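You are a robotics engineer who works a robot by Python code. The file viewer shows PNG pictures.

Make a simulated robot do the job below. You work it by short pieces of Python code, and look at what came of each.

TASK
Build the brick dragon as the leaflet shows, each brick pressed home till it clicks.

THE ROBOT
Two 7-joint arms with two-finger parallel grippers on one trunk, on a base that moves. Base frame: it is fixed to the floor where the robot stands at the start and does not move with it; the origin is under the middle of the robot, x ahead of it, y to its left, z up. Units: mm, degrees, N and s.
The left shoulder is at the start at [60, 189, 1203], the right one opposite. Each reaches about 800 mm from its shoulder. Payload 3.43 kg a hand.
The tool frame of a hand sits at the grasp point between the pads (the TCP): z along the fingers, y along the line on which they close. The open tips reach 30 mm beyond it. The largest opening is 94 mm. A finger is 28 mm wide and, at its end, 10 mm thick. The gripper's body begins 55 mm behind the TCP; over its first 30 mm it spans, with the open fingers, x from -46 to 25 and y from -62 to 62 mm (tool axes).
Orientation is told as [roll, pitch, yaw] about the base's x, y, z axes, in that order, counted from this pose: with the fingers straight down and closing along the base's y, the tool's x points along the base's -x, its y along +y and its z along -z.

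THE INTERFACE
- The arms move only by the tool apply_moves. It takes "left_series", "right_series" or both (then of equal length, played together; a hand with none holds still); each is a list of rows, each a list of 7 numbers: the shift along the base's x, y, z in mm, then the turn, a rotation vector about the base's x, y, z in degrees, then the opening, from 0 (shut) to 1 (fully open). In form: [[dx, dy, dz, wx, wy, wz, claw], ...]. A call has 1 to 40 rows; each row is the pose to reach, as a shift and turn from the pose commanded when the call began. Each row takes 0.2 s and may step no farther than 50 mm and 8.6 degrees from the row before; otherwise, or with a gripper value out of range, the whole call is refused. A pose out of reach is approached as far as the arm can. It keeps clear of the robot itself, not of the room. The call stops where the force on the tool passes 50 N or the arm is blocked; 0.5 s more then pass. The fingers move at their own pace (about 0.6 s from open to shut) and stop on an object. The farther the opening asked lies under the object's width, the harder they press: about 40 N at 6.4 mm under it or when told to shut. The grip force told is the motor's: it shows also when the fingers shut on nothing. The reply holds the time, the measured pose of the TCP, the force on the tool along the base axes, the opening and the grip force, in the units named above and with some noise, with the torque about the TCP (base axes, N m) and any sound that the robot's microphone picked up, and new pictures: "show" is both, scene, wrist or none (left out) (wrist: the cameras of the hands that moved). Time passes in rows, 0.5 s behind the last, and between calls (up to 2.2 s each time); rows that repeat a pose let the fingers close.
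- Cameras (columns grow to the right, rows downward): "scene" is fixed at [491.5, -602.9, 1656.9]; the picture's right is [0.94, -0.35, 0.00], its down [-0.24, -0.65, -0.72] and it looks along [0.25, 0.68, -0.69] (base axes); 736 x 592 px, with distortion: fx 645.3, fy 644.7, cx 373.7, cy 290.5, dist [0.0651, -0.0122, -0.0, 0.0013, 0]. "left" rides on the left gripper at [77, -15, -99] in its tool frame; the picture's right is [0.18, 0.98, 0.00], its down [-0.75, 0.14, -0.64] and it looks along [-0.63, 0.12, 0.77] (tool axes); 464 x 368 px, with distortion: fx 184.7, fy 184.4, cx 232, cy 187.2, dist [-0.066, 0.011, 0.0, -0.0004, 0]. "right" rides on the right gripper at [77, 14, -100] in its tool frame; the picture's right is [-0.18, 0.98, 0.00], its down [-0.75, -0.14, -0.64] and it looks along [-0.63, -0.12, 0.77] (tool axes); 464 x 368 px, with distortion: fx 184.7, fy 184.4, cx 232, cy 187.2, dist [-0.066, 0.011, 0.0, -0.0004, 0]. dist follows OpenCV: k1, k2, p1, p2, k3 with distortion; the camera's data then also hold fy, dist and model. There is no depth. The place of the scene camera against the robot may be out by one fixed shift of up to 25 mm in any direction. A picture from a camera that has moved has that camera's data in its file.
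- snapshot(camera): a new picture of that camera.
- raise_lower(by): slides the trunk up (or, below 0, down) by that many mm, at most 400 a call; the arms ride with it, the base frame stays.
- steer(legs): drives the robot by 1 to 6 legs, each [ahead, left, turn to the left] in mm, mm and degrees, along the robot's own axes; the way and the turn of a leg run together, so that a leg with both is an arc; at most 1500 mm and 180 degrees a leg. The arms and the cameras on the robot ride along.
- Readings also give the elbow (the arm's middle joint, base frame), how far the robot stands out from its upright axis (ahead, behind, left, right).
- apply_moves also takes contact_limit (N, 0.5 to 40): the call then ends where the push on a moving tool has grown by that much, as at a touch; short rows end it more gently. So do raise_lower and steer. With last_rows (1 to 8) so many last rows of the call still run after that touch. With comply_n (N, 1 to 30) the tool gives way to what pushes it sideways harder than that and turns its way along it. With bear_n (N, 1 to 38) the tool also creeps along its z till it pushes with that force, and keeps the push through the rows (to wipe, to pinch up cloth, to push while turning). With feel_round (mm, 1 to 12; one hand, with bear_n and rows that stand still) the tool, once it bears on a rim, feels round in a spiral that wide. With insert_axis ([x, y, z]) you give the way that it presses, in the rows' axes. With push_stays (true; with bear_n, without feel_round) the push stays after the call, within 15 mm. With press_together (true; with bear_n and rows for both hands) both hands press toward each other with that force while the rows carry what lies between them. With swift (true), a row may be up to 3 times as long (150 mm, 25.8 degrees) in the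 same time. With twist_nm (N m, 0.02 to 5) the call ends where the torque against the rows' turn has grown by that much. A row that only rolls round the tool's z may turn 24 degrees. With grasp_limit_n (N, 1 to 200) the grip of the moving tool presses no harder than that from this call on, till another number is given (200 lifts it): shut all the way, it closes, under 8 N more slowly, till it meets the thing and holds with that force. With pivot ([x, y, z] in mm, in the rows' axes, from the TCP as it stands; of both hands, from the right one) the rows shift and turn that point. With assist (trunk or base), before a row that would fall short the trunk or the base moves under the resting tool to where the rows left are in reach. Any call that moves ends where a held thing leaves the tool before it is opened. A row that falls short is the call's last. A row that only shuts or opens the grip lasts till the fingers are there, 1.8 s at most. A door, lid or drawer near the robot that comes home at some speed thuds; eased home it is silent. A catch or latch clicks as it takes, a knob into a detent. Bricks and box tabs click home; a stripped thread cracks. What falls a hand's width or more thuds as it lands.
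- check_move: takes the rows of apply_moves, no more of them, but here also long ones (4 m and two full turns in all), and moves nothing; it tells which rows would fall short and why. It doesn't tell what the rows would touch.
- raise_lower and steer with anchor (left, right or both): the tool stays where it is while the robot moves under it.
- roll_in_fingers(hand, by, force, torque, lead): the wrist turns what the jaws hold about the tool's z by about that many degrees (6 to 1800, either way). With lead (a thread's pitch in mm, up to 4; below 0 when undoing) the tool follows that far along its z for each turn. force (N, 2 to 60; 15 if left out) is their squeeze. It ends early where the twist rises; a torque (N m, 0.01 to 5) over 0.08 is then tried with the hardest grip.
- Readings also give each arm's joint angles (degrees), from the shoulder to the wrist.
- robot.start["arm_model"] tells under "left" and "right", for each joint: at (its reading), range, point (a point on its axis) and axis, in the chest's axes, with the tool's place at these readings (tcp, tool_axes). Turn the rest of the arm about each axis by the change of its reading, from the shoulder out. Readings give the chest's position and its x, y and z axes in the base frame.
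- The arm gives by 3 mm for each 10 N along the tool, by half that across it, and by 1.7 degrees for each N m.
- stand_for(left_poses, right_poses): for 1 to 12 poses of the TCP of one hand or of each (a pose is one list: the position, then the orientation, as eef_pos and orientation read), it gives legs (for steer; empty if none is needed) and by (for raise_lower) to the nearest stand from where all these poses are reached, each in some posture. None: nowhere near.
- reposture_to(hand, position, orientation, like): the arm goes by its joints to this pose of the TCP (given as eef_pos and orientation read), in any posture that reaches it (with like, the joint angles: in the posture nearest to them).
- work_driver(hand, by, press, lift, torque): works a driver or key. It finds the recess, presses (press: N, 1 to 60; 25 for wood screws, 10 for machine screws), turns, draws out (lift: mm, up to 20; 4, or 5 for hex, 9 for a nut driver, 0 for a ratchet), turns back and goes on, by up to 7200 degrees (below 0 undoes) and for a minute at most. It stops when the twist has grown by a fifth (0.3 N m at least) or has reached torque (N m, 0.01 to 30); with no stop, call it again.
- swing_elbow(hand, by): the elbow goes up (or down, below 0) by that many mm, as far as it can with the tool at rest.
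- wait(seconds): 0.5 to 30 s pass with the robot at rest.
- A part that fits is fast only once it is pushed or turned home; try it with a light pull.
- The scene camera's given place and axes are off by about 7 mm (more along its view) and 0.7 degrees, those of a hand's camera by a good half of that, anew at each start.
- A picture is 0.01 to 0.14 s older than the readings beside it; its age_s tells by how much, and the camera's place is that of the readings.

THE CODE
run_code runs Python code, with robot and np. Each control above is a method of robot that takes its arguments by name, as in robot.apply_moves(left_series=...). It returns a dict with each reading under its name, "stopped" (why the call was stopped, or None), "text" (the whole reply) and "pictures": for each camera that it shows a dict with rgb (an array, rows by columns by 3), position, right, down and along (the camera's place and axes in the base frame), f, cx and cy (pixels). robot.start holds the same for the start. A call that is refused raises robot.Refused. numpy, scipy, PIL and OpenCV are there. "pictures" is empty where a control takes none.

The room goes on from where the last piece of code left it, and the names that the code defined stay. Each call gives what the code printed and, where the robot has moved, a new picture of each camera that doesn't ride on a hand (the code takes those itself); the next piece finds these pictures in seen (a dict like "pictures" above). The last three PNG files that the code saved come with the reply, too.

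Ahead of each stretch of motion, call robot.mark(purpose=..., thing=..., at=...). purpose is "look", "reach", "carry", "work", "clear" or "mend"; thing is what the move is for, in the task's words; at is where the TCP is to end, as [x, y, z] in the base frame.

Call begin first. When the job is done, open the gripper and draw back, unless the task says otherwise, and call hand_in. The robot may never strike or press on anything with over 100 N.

Request:
begin()

```text
The code runs in /workdir/runs/start0.
clock: 0.0
left_eef_pos: [192.9, 520.4, 1065.3]
left_orientation: [-0.1, 0.0, 0.1]
left_ft_force: [0.5, -0.7, -0.1]
left_ft_torque: [-0.02, 0.01, 0.0]
left_opening: 94.0
left_grip_force: 0.1
left_joint angles: [68.1, 16.5, 18.4, 107.6, 0.0, 37.4, -68.1]
left_elbow: [124.7, 343.7, 1466.1]
right_eef_pos: [348.2, 32.2, 1043.2]
right_orientation: [-0.1, 0.0, 0.0]
right_ft_force: [-0.5, -0.9, -0.1]
right_ft_torque: [0.02, 0.03, -0.02]
right_opening: 93.9
right_grip_force: 0.0
right_joint angles: [-37.3, 19.3, 20.3, 106.0, 0.0, 34.4, 37.2]
right_elbow: [204.3, -80.1, 1454.5]
trunk travel left (down, up): [-775.0, 215.0]
robot x, y, heading: [-0.1, -0.7, 0.1]
stands out: [404.0, 230.0, 584.0, 279.0]
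chest position: [2.1, 2.6, 1202.4]
chest axes: [[1.0, 0.0, -0.0007], [0.0, 1.0, -0.0016], [0.0007, 0.0016, 1.0]]
at 0 s; pictures: scene
```

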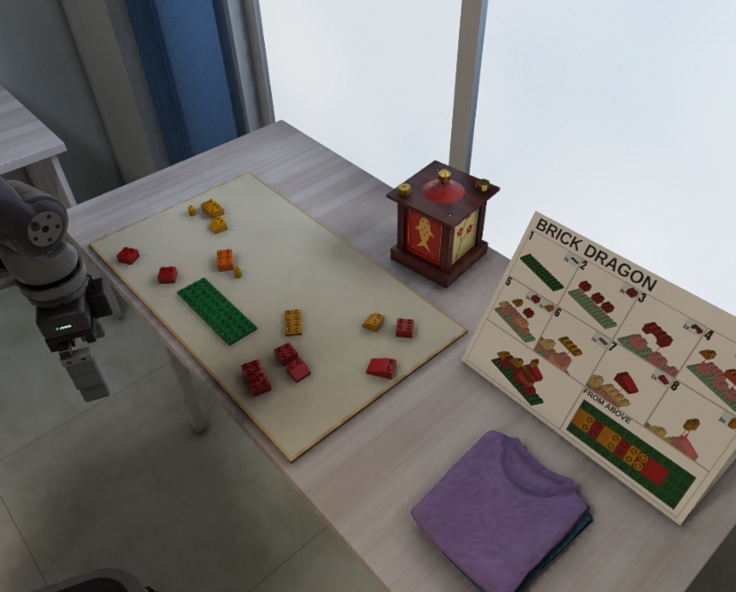

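```python
import numpy as np, cv2, json
from PIL import Image
print(robot.start.keys())
s=robot.snapshot(camera="scene")
print(s.keys()); 
p=s['pictures']['scene']
print({k:v for k,v in p.items() if k!='rgb'})
def up(rgb,box,k,name):
    im=Image.fromarray(rgb).crop(box); im=im.resize((im.width*k,im.height*k),Image.BICUBIC); im.save(name)
up(p['rgb'],(450,190,736,540),4,'leaf.png')
up(p['rgb'],(80,160,480,470),3,'mat.png')
l=robot.snapshot(camera="left")['pictures']['left']; r=robot.snapshot(camera="right")['pictures']['right']
Image.fromarray(np.hstack([l['rgb'],r['rgb']])).resize((1856,736),Image.BICUBIC).save('hands.png')
print({k:v for k,v in r.items() if k!='rgb'})
print(robot.start['arm_model'])
```

```text
dict_keys(['stopped', 'text', 'clock', 'left_eef_pos', 'left_orientation', 'left_ft_force', 'left_ft_torque', 'left_opening', 'left_grip_force', 'left_joint angles', 'left_elbow', 'right_eef_pos', 'right_orientation', 'right_ft_force', 'right_ft_torque', 'right_opening', 'right_grip_force', 'right_joint angles', 'right_elbow', 'trunk travel left (down, up)', 'robot x, y, heading', 'stands out', 'chest position', 'chest axes', 'pictures', 'arm_model'])
dict_keys(['stopped', 'text', 'taken', 'pictures'])
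{'position': array([ 491.5, -602.9, 1656.9]), 'right': array([ 0.9366, -0.3504,  0.    ]), 'down': array([-0.2428, -0.6491, -0.7209]), 'along': array([ 0.2526,  0.6752, -0.693 ]), 'f': 645.3, 'cx': 373.7, 'cy': 290.5, 'fy': 644.7, 'dist': array([ 0.0651, -0.0122, -0.    ,  0.0013,  0.    ]), 'model': 'radial', 'age_s': 0.032}
{'position': array([ 270.9,   45.6, 1142.2]), 'right': array([ 0.1829,  0.9831, -0.    ]), 'down': array([ 0.7539, -0.1402,  0.6419]), 'along': array([ 0.6311, -0.1174, -0.7668]), 'f': 184.7, 'cx': 232.0, 'cy': 187.2, 'fy': 184.4, 'dist': array([-0.066 ,  0.011 ,  0.    , -0.0004,  0.    ]), 'model': 'radial', 'age_s': 0.034}
{'left': {'at': [68.07, 16.54, 18.43, 107.56, -0.03, 37.43, -68.05], 'range': [[-129.0, 129.0], [-18.0, 155.0], [-26.0, 95.0], [2.0, 147.0], [-164.0, 164.0], [-115.0, 55.0], [-172.0, 172.0]], 'point': [[59.2, 187.1, -99.3], [59.1, 187.0, 0.7], [75.9, 228.6, 153.0], [120.4, 339.2, 263.4], [150.4, 413.7, 216.0], [192.3, 517.7, 70.2], [192.3, 517.9, 0.2]], 'axis': [[-0.0007, -0.0016, 1.0], [-0.9277, 0.3735, -0.0001], [-0.9277, 0.3735, -0.0001], [-0.9277, 0.3735, -0.0001], [-0.2277, -0.5655, 0.7927], [-0.9275, 0.3738, 0.0002], [-0.0007, -0.0022, 1.0]], 'slides': [False, False, False, False, False, False, False], 'tcp': [192.4, 518.1, -134.8], 'tool_axes': [[-1.0, 0.0, -0.0007], [0.0, 1.0, 0.0022], [0.0007, 0.0022, -1.0]]}, 'right': {'at': [-37.28, 19.28, 20.27, 106.03, 0.04, 34.39, 37.24], 'range': [[-129.0, 129.0], [-18.0, 155.0], [-26.0, 95.0], [2.0, 147.0], [-164.0, 164.0], [-115.0, 55.0], [-172.0, 172.0]], 'point': [[59.2, -190.6, -99.9], [59.1, -190.7, 0.1], [100.7, -159.2, 150.1], [202.4, -81.9, 250.6], [264.1, -34.9, 198.9], [346.9, 28.3, 47.3], [347.0, 28.5, -22.7]], 'axis': [[0.0007, 0.0016, -1.0], [-0.6057, 0.7957, 0.0008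], [-0.6057, 0.7957, 0.0008], [-0.6057, 0.7957, 0.0008], [0.4503, 0.3436, -0.8241], [-0.6053, 0.796, 0.0012], [0.0008, 0.0021, -1.0]], 'slides': [False, False, False, False, False, False, False], 'tcp': [347.1, 28.8, -157.7], 'tool_axes': [[-1.0, -0.0001, -0.0008], [-0.0001, 1.0, 0.0021], [0.0008, 0.0021, -1.0]]}}
at 0 s; pictures: leaf.png, mat.png, hands.png
```

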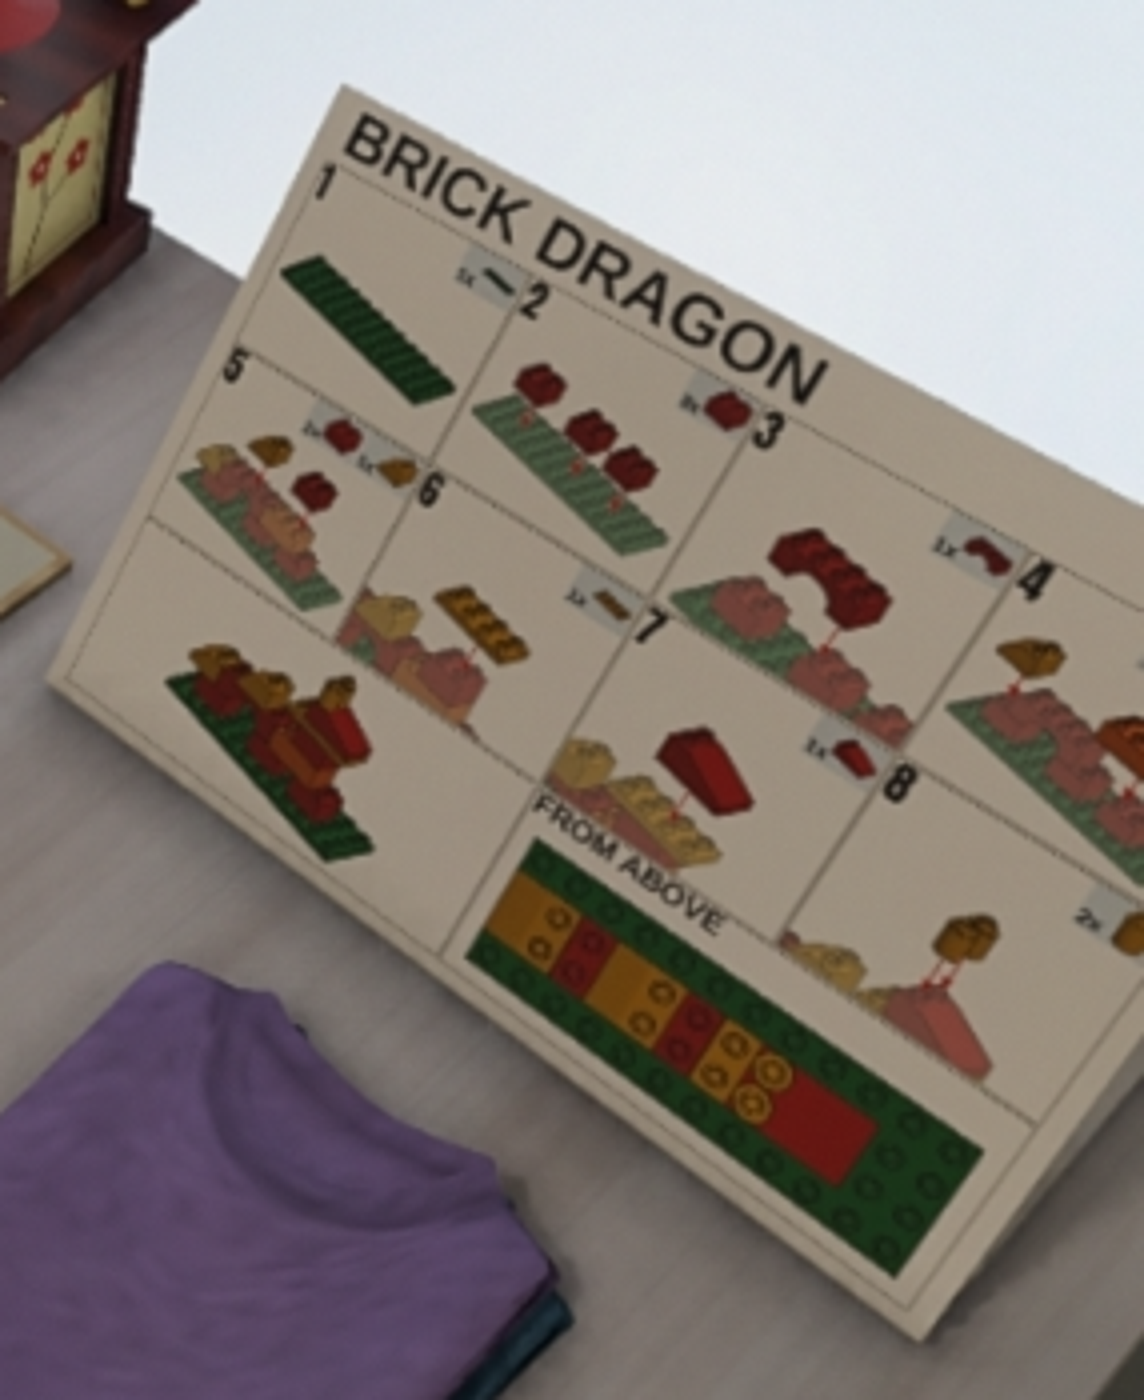

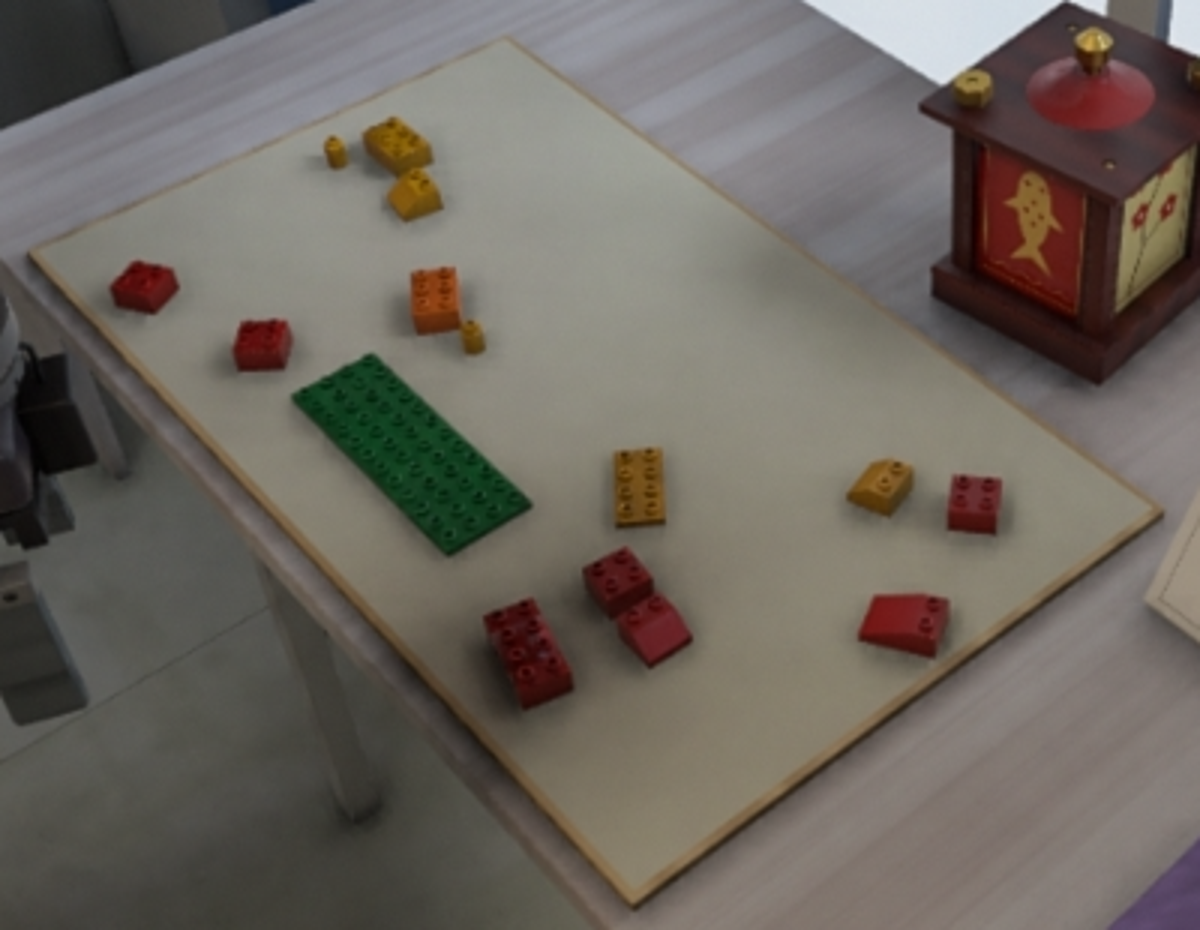

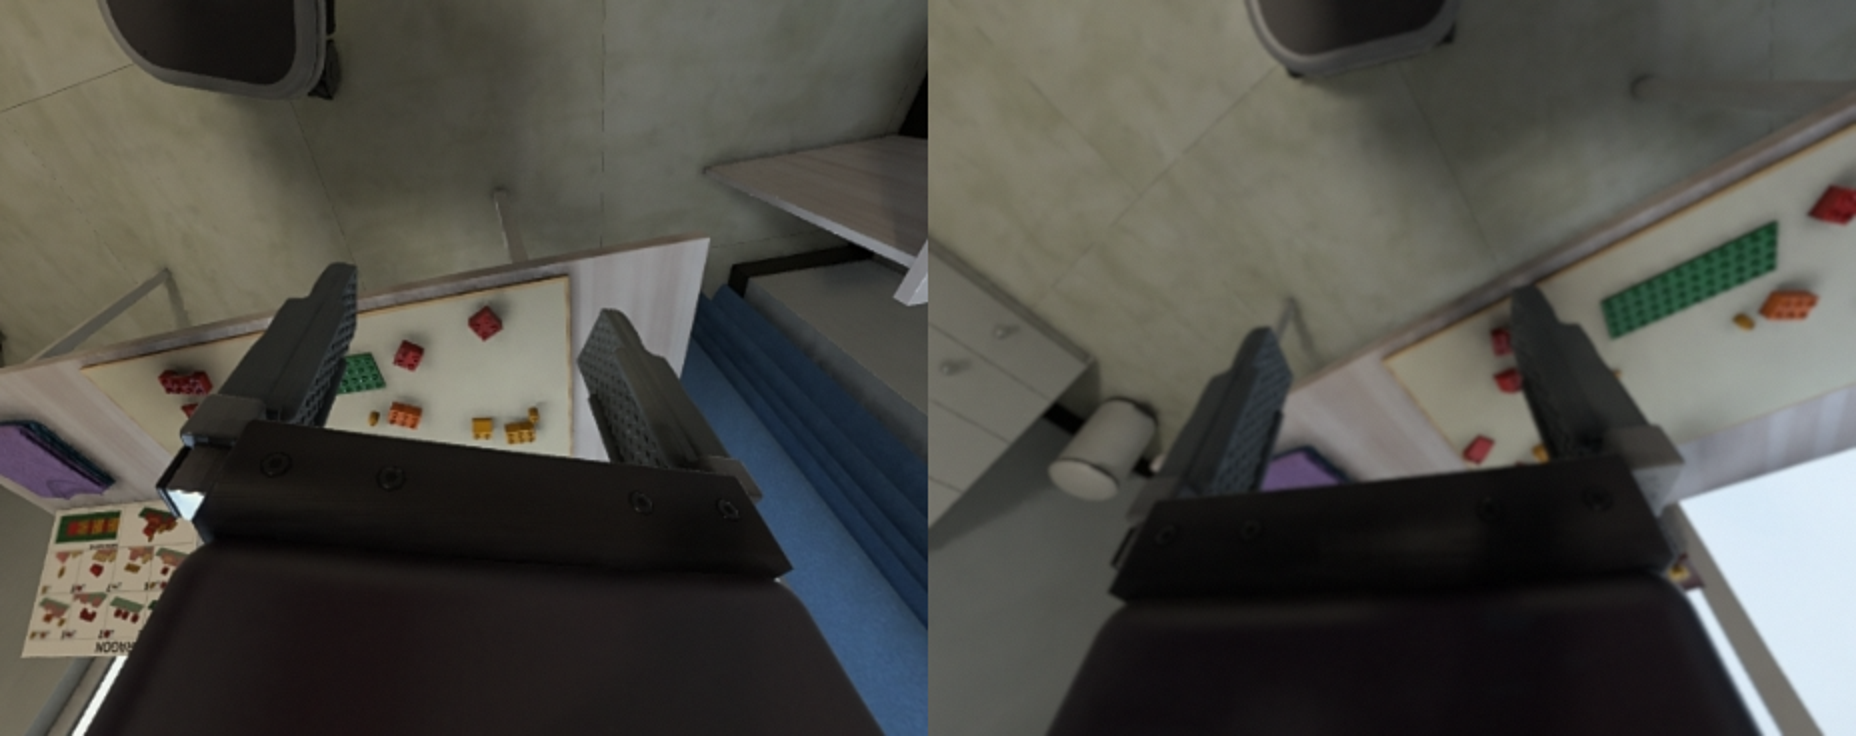

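```python
def avg(cam,n=12):
    ps=[robot.snapshot(camera=cam)['pictures'][cam] for i in range(n)]
    q=dict(ps[-1]); q['f32']=np.mean([x['rgb'].astype(np.float32) for x in ps],0); q['rgb']=np.clip(q['f32']+.5,0,255).astype(np.uint8)
    q['position']=np.mean([x['position'] for x in ps],0)
    for k in ('right','down','along'): 
        v=np.mean([x[k] for x in ps],0); q[k]=v/np.linalg.norm(v)
    return q
def Kof(p): return np.array([[p['f'],0,p['cx']],[0,p['fy'],p['cy']],[0,0,1.]])
def Rof(p): return np.array([p['right'],p['down'],p['along']],float)
def ray(p,uv):
    uv=np.array(uv,float).reshape(-1,1,2)
    n=cv2.undistortPointsIter(uv,Kof(p),np.array(p['dist'],float),None,None,(cv2.TERM_CRITERIA_COUNT|cv2.TERM_CRITERIA_EPS,100,1e-9)).reshape(-1,2)
    d=np.c_[n,np.ones(len(n))]@Rof(p)
    return d/np.linalg.norm(d,axis=1,keepdims=True)
def hit(p,uv,z):
    d=ray(p,uv); t=(z-p['position'][2])/d[:,2]
    return np.squeeze(p['position']+d*t[:,None])
def proj(p,X):
    X=np.array(X,float).reshape(-1,3)
    c=(X-p['position'])@Rof(p).T
    x=c[:,0]/c[:,2]; y=c[:,1]/c[:,2]; k1,k2,p1,p2,k3=p['dist']; r2=x*x+y*y
    f=1+k1*r2+k2*r2*r2+k3*r2**3
    xd=x*f+2*p1*x*y+p2*(r2+2*x*x); yd=y*f+p1*(r2+2*y*y)+2*p2*x*y
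    return np.c_[xd*p['f']+p['cx'],yd*p['fy']+p['cy']]
def tri(obs):
    A=np.zeros((3,3));b=np.zeros(3)
    for p,uv in obs:
        d=ray(p,uv)[0]; M=np.eye(3)-np.outer(d,d); A+=M; b+=M@p['position']
    X=np.linalg.solve(A,b)
    return X,[np.round(proj(p,X)[0]-uv,1) for p,uv in obs]
S0=avg('scene',20); L0=avg('left',12); R0=avg('right',12)
# leaflet corners in scene
src=np.float32([[535.5,211],[462,360.5],[680.5,525]])
tl=(535.6,211.2); bl=(461.8,360.3); br=(680.2,524.8)
print(ray(S0,[tl,bl,br]))
up(S0['rgb'],(450,190,736,540),4,'leaf.png')
up(L0['rgb'],(0,230,120,350),8,'leafL.png')
# triangulate mat corners
print(tri([(S0,(80+28/3,160+254/3)),(L0,(570/2,276/2))]))
print(tri([(S0,(80+635/3,160+907/3)),(L0,(82/2,367/2)),(R0,((1385-928)/2,359/2))]))
print(tri([(S0,(80+293/3,160+398/3)),(R0,((1777-928)/2,222/2))]))
print(tri([(S0,(80+448/3,160+554/3)),(R0,((1603-928)/2,299/2))]))
```

```text
[[ 0.49706778  0.64288481 -0.5827716 ]
 [ 0.34869066  0.54915461 -0.7595025 ]
 [ 0.51890596  0.24318308 -0.81951119]]
(array([291.01002856, 677.01107955, 718.69436222]), [array([ 0.9, -1.3]), array([-0.4, -1.3])])
(array([568.58273451, -26.02335199, 735.61269582]), [array([ 1.7, -4.2]), array([0.5, 0.3]), array([-2.3, -1.9])])
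(array([451.70197425, 422.75706438, 752.70085712]), [array([-0.4, -4.3]), array([-4.7, -1.2])])
(array([522.93694656, 255.23472218, 741.58527062]), [array([ 0.7, -3.8]), array([-2.5, -1.7])])
at 0 s; pictures: leaf.png, leafL.png
```

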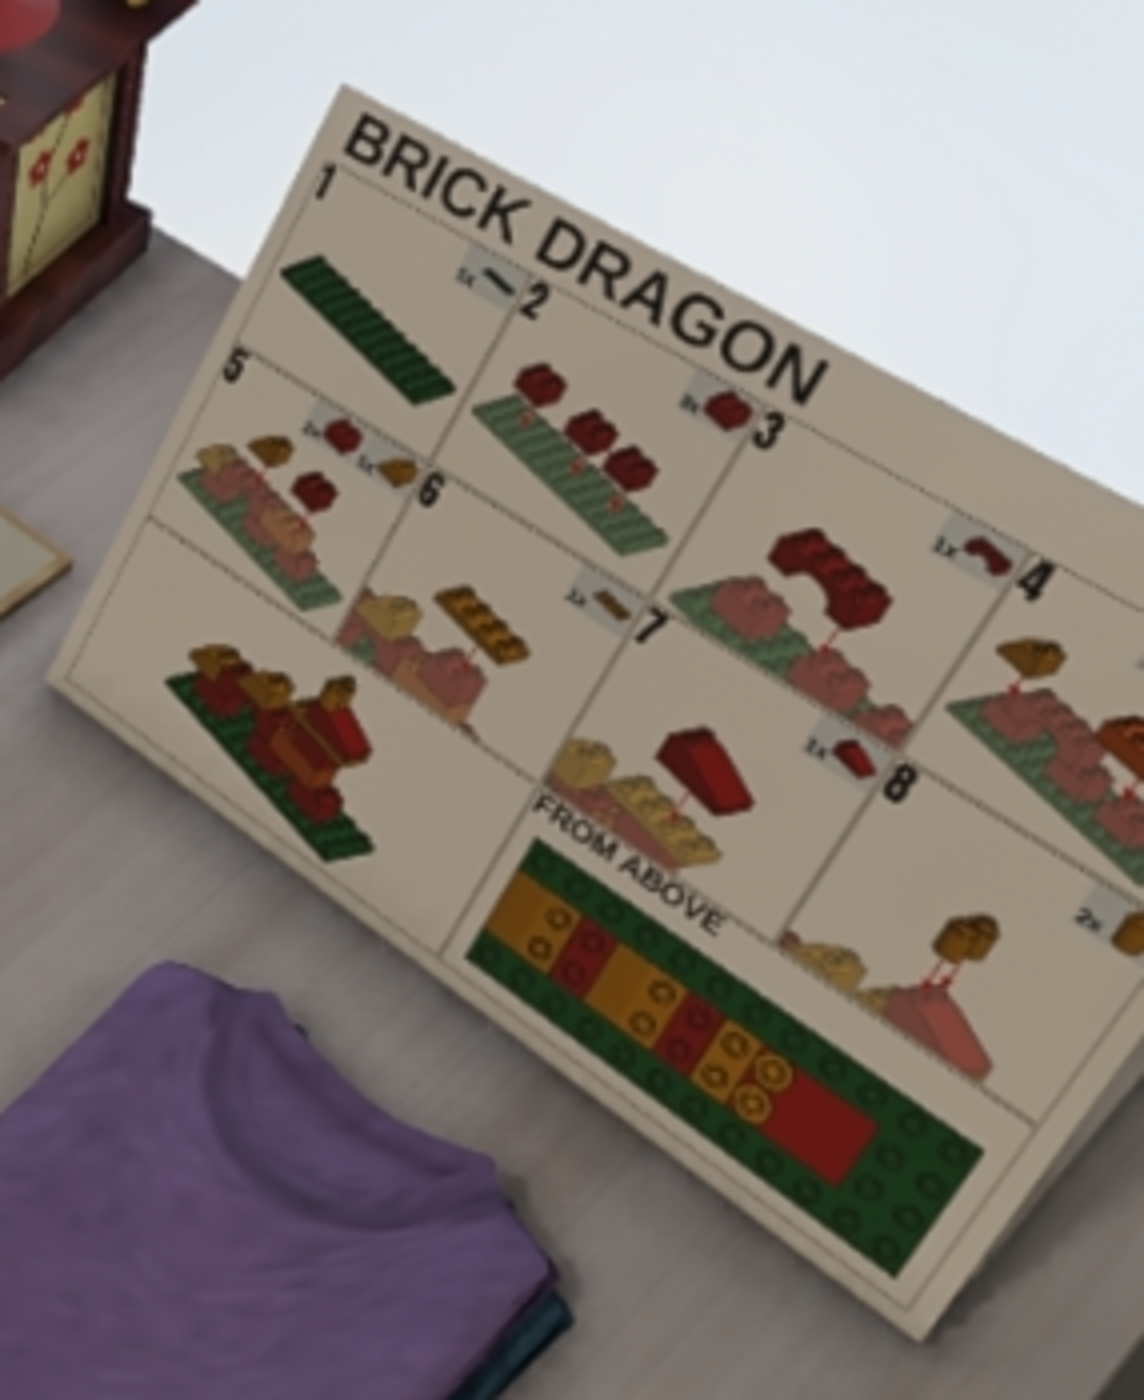

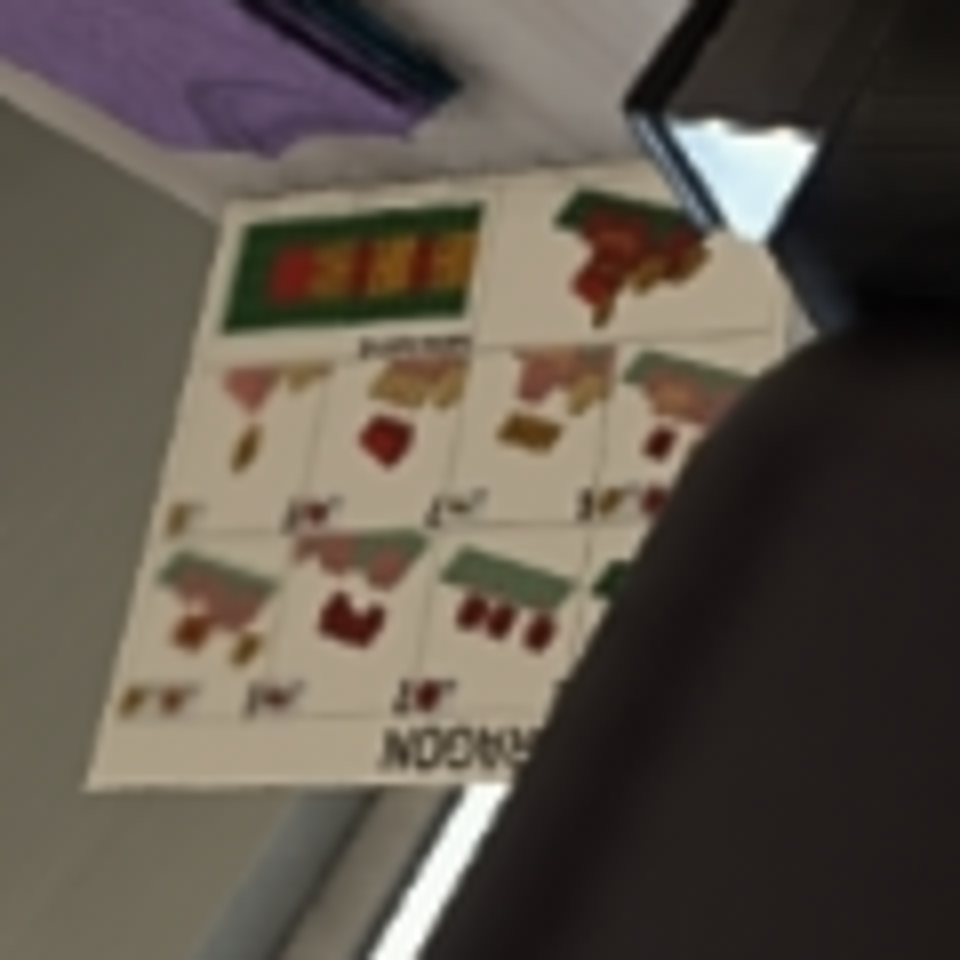

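```python
def ortho(p,O,ex,ey,w,h,s,key='f32'):
    u,v=np.meshgrid(np.arange(int(w*s))/s,np.arange(int(h*s))/s)
    X=np.array(O)+u.reshape(-1,1)*np.array(ex)+v.reshape(-1,1)*np.array(ey)
    uv=proj(p,X).astype(np.float32)
    src=p[key] if key in p else p['rgb'].astype(np.float32)
    return np.clip(cv2.remap(src,uv[:,0].reshape(u.shape),uv[:,1].reshape(u.shape),cv2.INTER_CUBIC),0,255).astype(np.uint8)
BL=hit(S0,bl,735);BR=hit(S0,br,735); ex=(BR-BL);W=np.linalg.norm(ex);ex/=W
d=ray(S0,tl)[0]; t=((BL-S0['position'])@ex)/(d@ex); TL=S0['position']+t*d
H=np.linalg.norm(TL-BL); ey=(BL-TL)/H
print(BL,BR,TL,W,H)
LF=ortho(S0,TL,ex,ey,W,H,4)
def enh(a,g=0.75,k=1.25):
    return np.clip(((a/255.)**g)*255*k,0,255).astype(np.uint8)
Image.fromarray(enh(LF)).save('leaf.png')
M=ortho(S0,(900,800,745),(0,-1,0),(-1,0,0),900,700,1.6)
Image.fromarray(M).save('mat.png')
```

```text
[914.74801053  63.67533833 735.        ] [1075.23749225 -329.3339004   735.        ] [1049.39940936  118.66166202 1002.80825695] 424.51517696328534 304.75524194283173
at 0 s; pictures: leaf.png, mat.png
```

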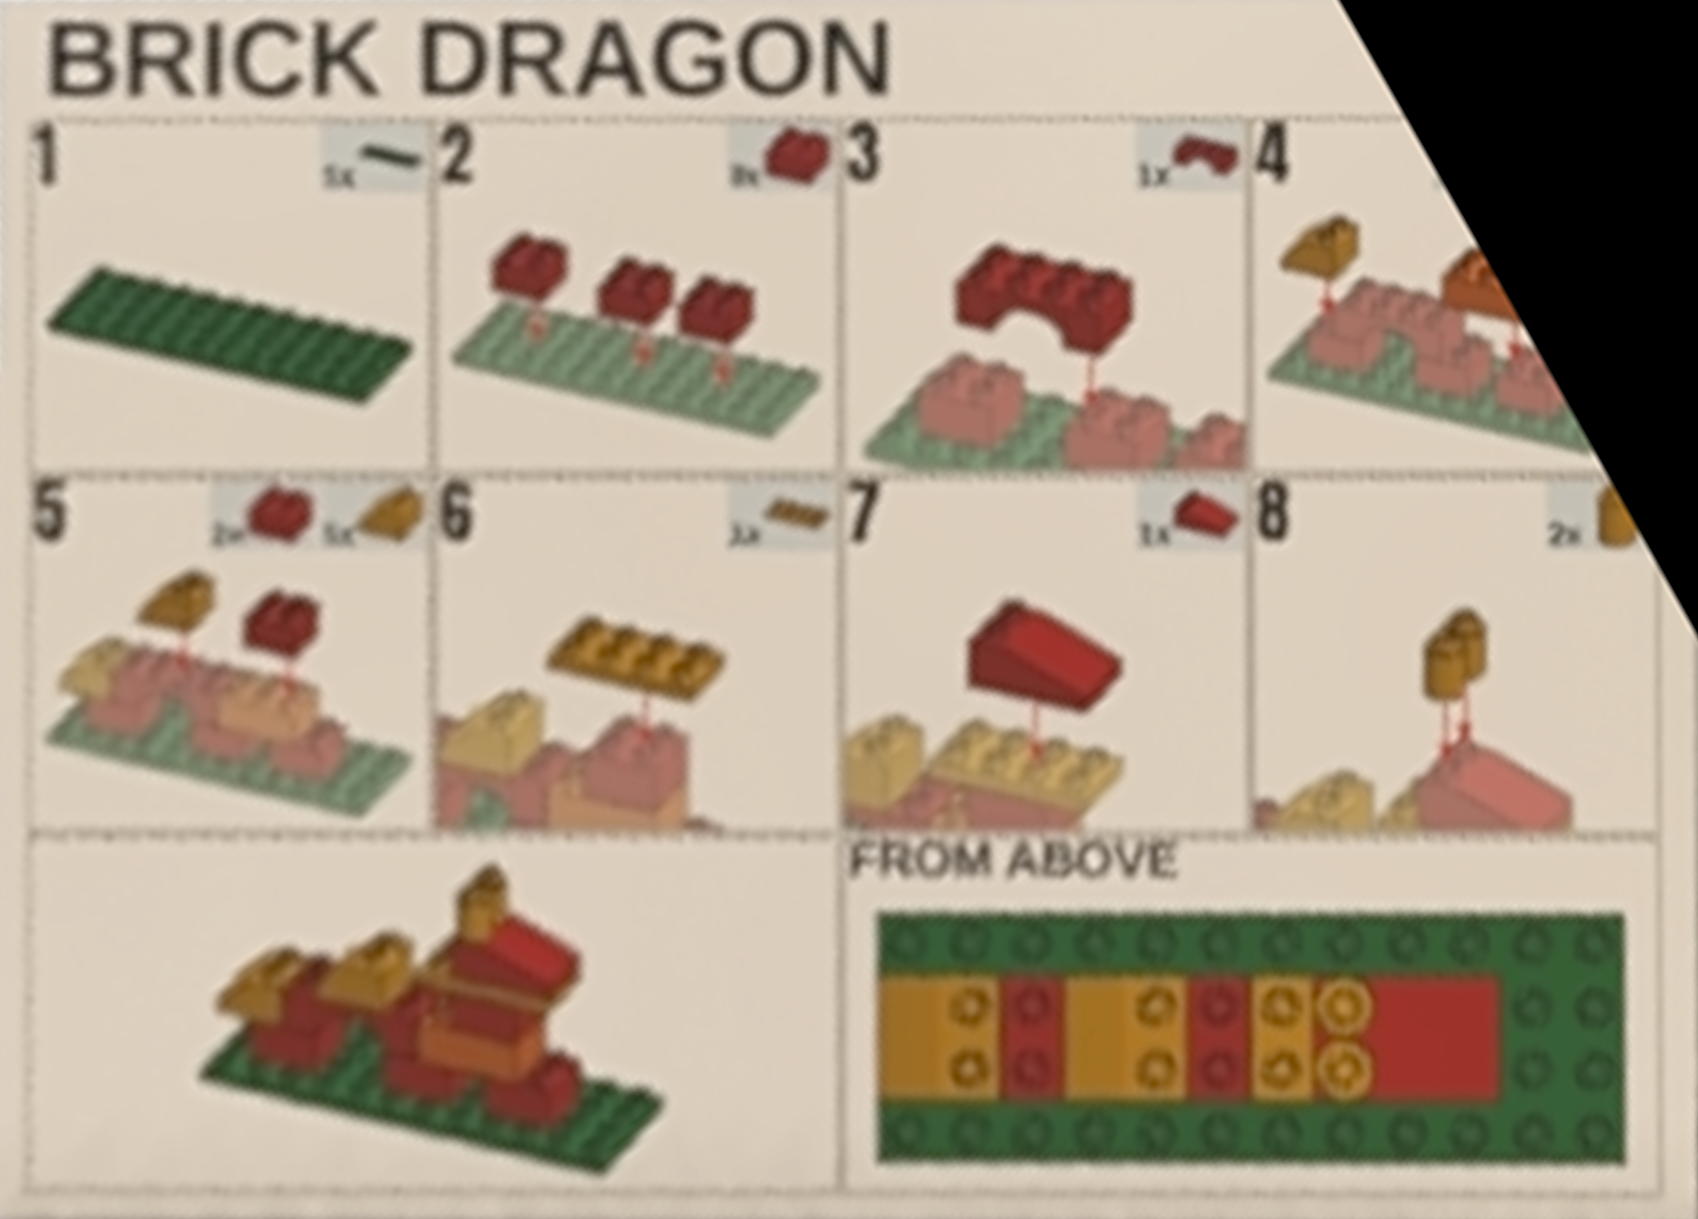

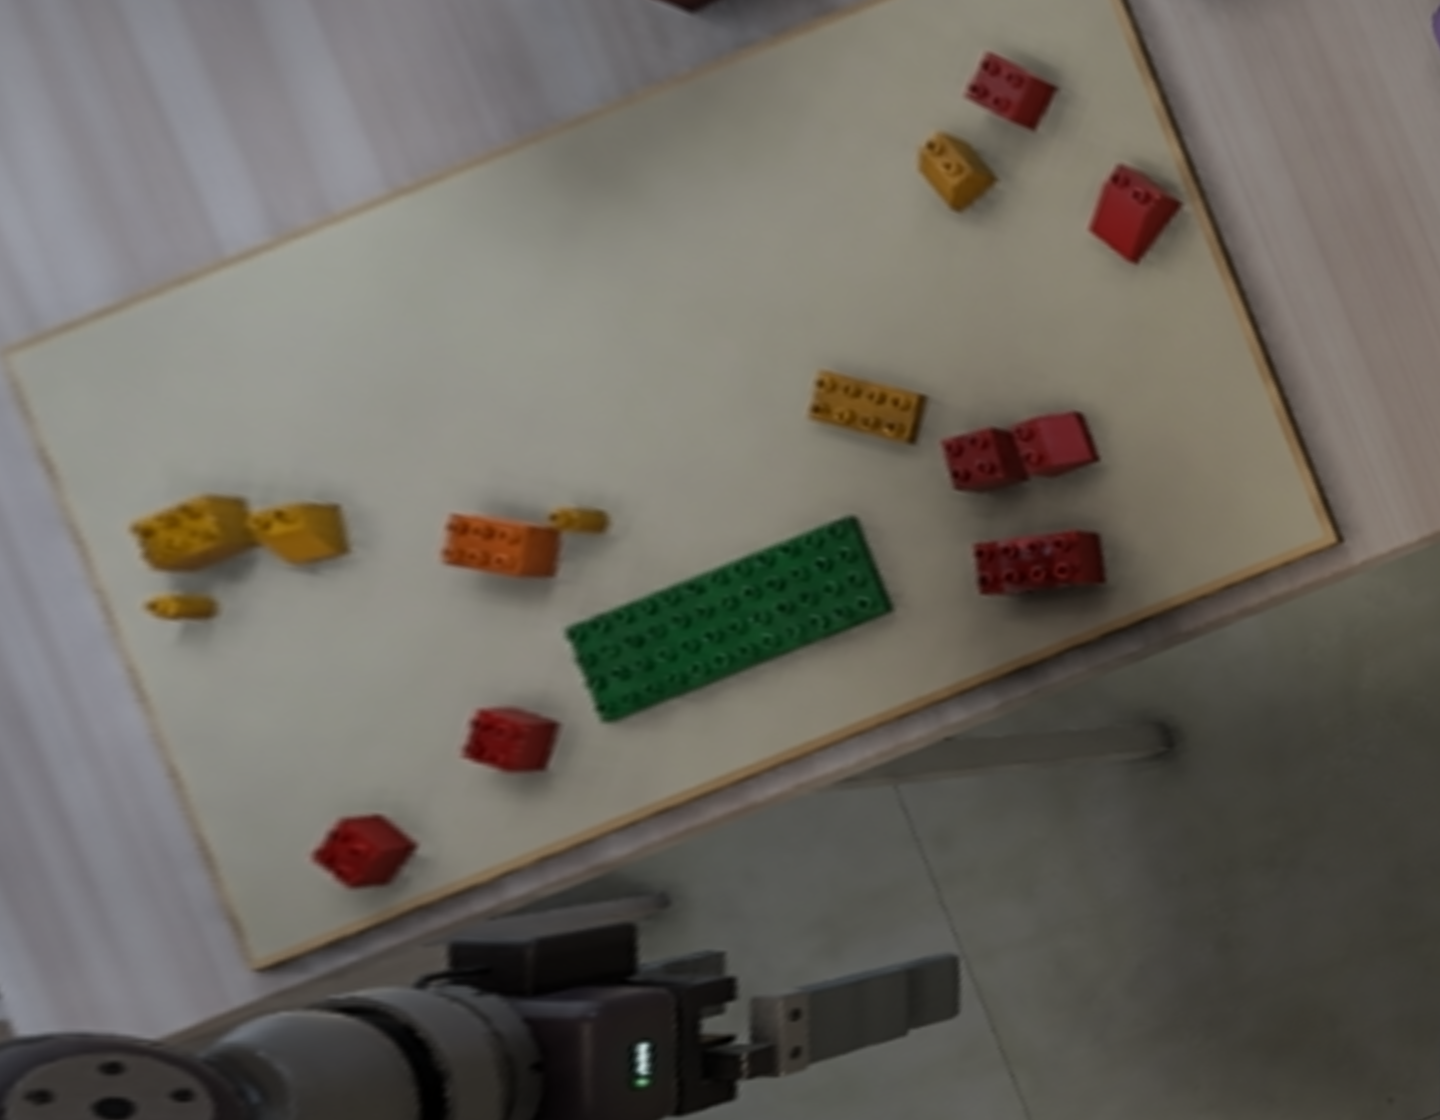

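```python
LF8=enh(ortho(S0,TL,ex,ey,W,H,10))
def crop(b): return LF8[int(b[1]*2.5):int(b[3]*2.5),int(b[0]*2.5):int(b[2]*2.5)].copy()
model=[('r',1,2,0,1.2),('r',5,2,0,1.2),('r',8,2,0,1.2),('arch',2,4,1.2,1.2),('ys',0,2,1.2,1.2),('o',6,3,1.2,1.2),('ys',3,2,2.4,1.2),('r',7,2,2.4,1.2),('yp',6,4,3.6,.4),('rs',7,3,4.0,1.2)]
def overlay(b,FL,FR,BRr,vz,items,lift={}):
    im=crop(b); FL,FR,BRr=[np.array(a,float) for a in (FL,FR,BRr)]
    a=(FR-FL)/12; c=(BRr-FR)/4; 
    P=lambda i,j,k: tuple(np.int32((FL+a*i+c*j+np.array([0,-vz*k])-np.array(b[:2]))*2.5))
    for n,(nm,i,l,z,h) in enumerate(items):
        z=z+lift.get(n,0)
        pts=[P(i,1,z),P(i+l,1,z),P(i+l,1,z+h),P(i,1,z+h)]
        cv2.polylines(im,[np.array(pts)],True,(0,0,255),1,cv2.LINE_AA)
        cv2.polylines(im,[np.array([P(i+l,1,z),P(i+l,3,z),P(i+l,3,z+h),P(i+l,1,z+h)])],True,(0,0,255),1,cv2.LINE_AA)
    return im
a=overlay((170,840,700,1190),(200,1072),(607,1166),(665,1098),32,model)
b=overlay((30,480,440,830),(47,738),(365,811),(411,757),25,model[:8],{6:2.2,7:2.2})
c=overlay((435,120,840,470),(453,355),(773,432),(820,379),25,model[:3],{0:2.2,1:2.2,2:2.2})
Image.fromarray(a).save('a.png')
Image.fromarray(np.hstack([b,c])).save('b.png')
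Image.fromarray(crop((435,480,1250,835))).save('c.png')
```

```text
at 0 s; pictures: a.png
```

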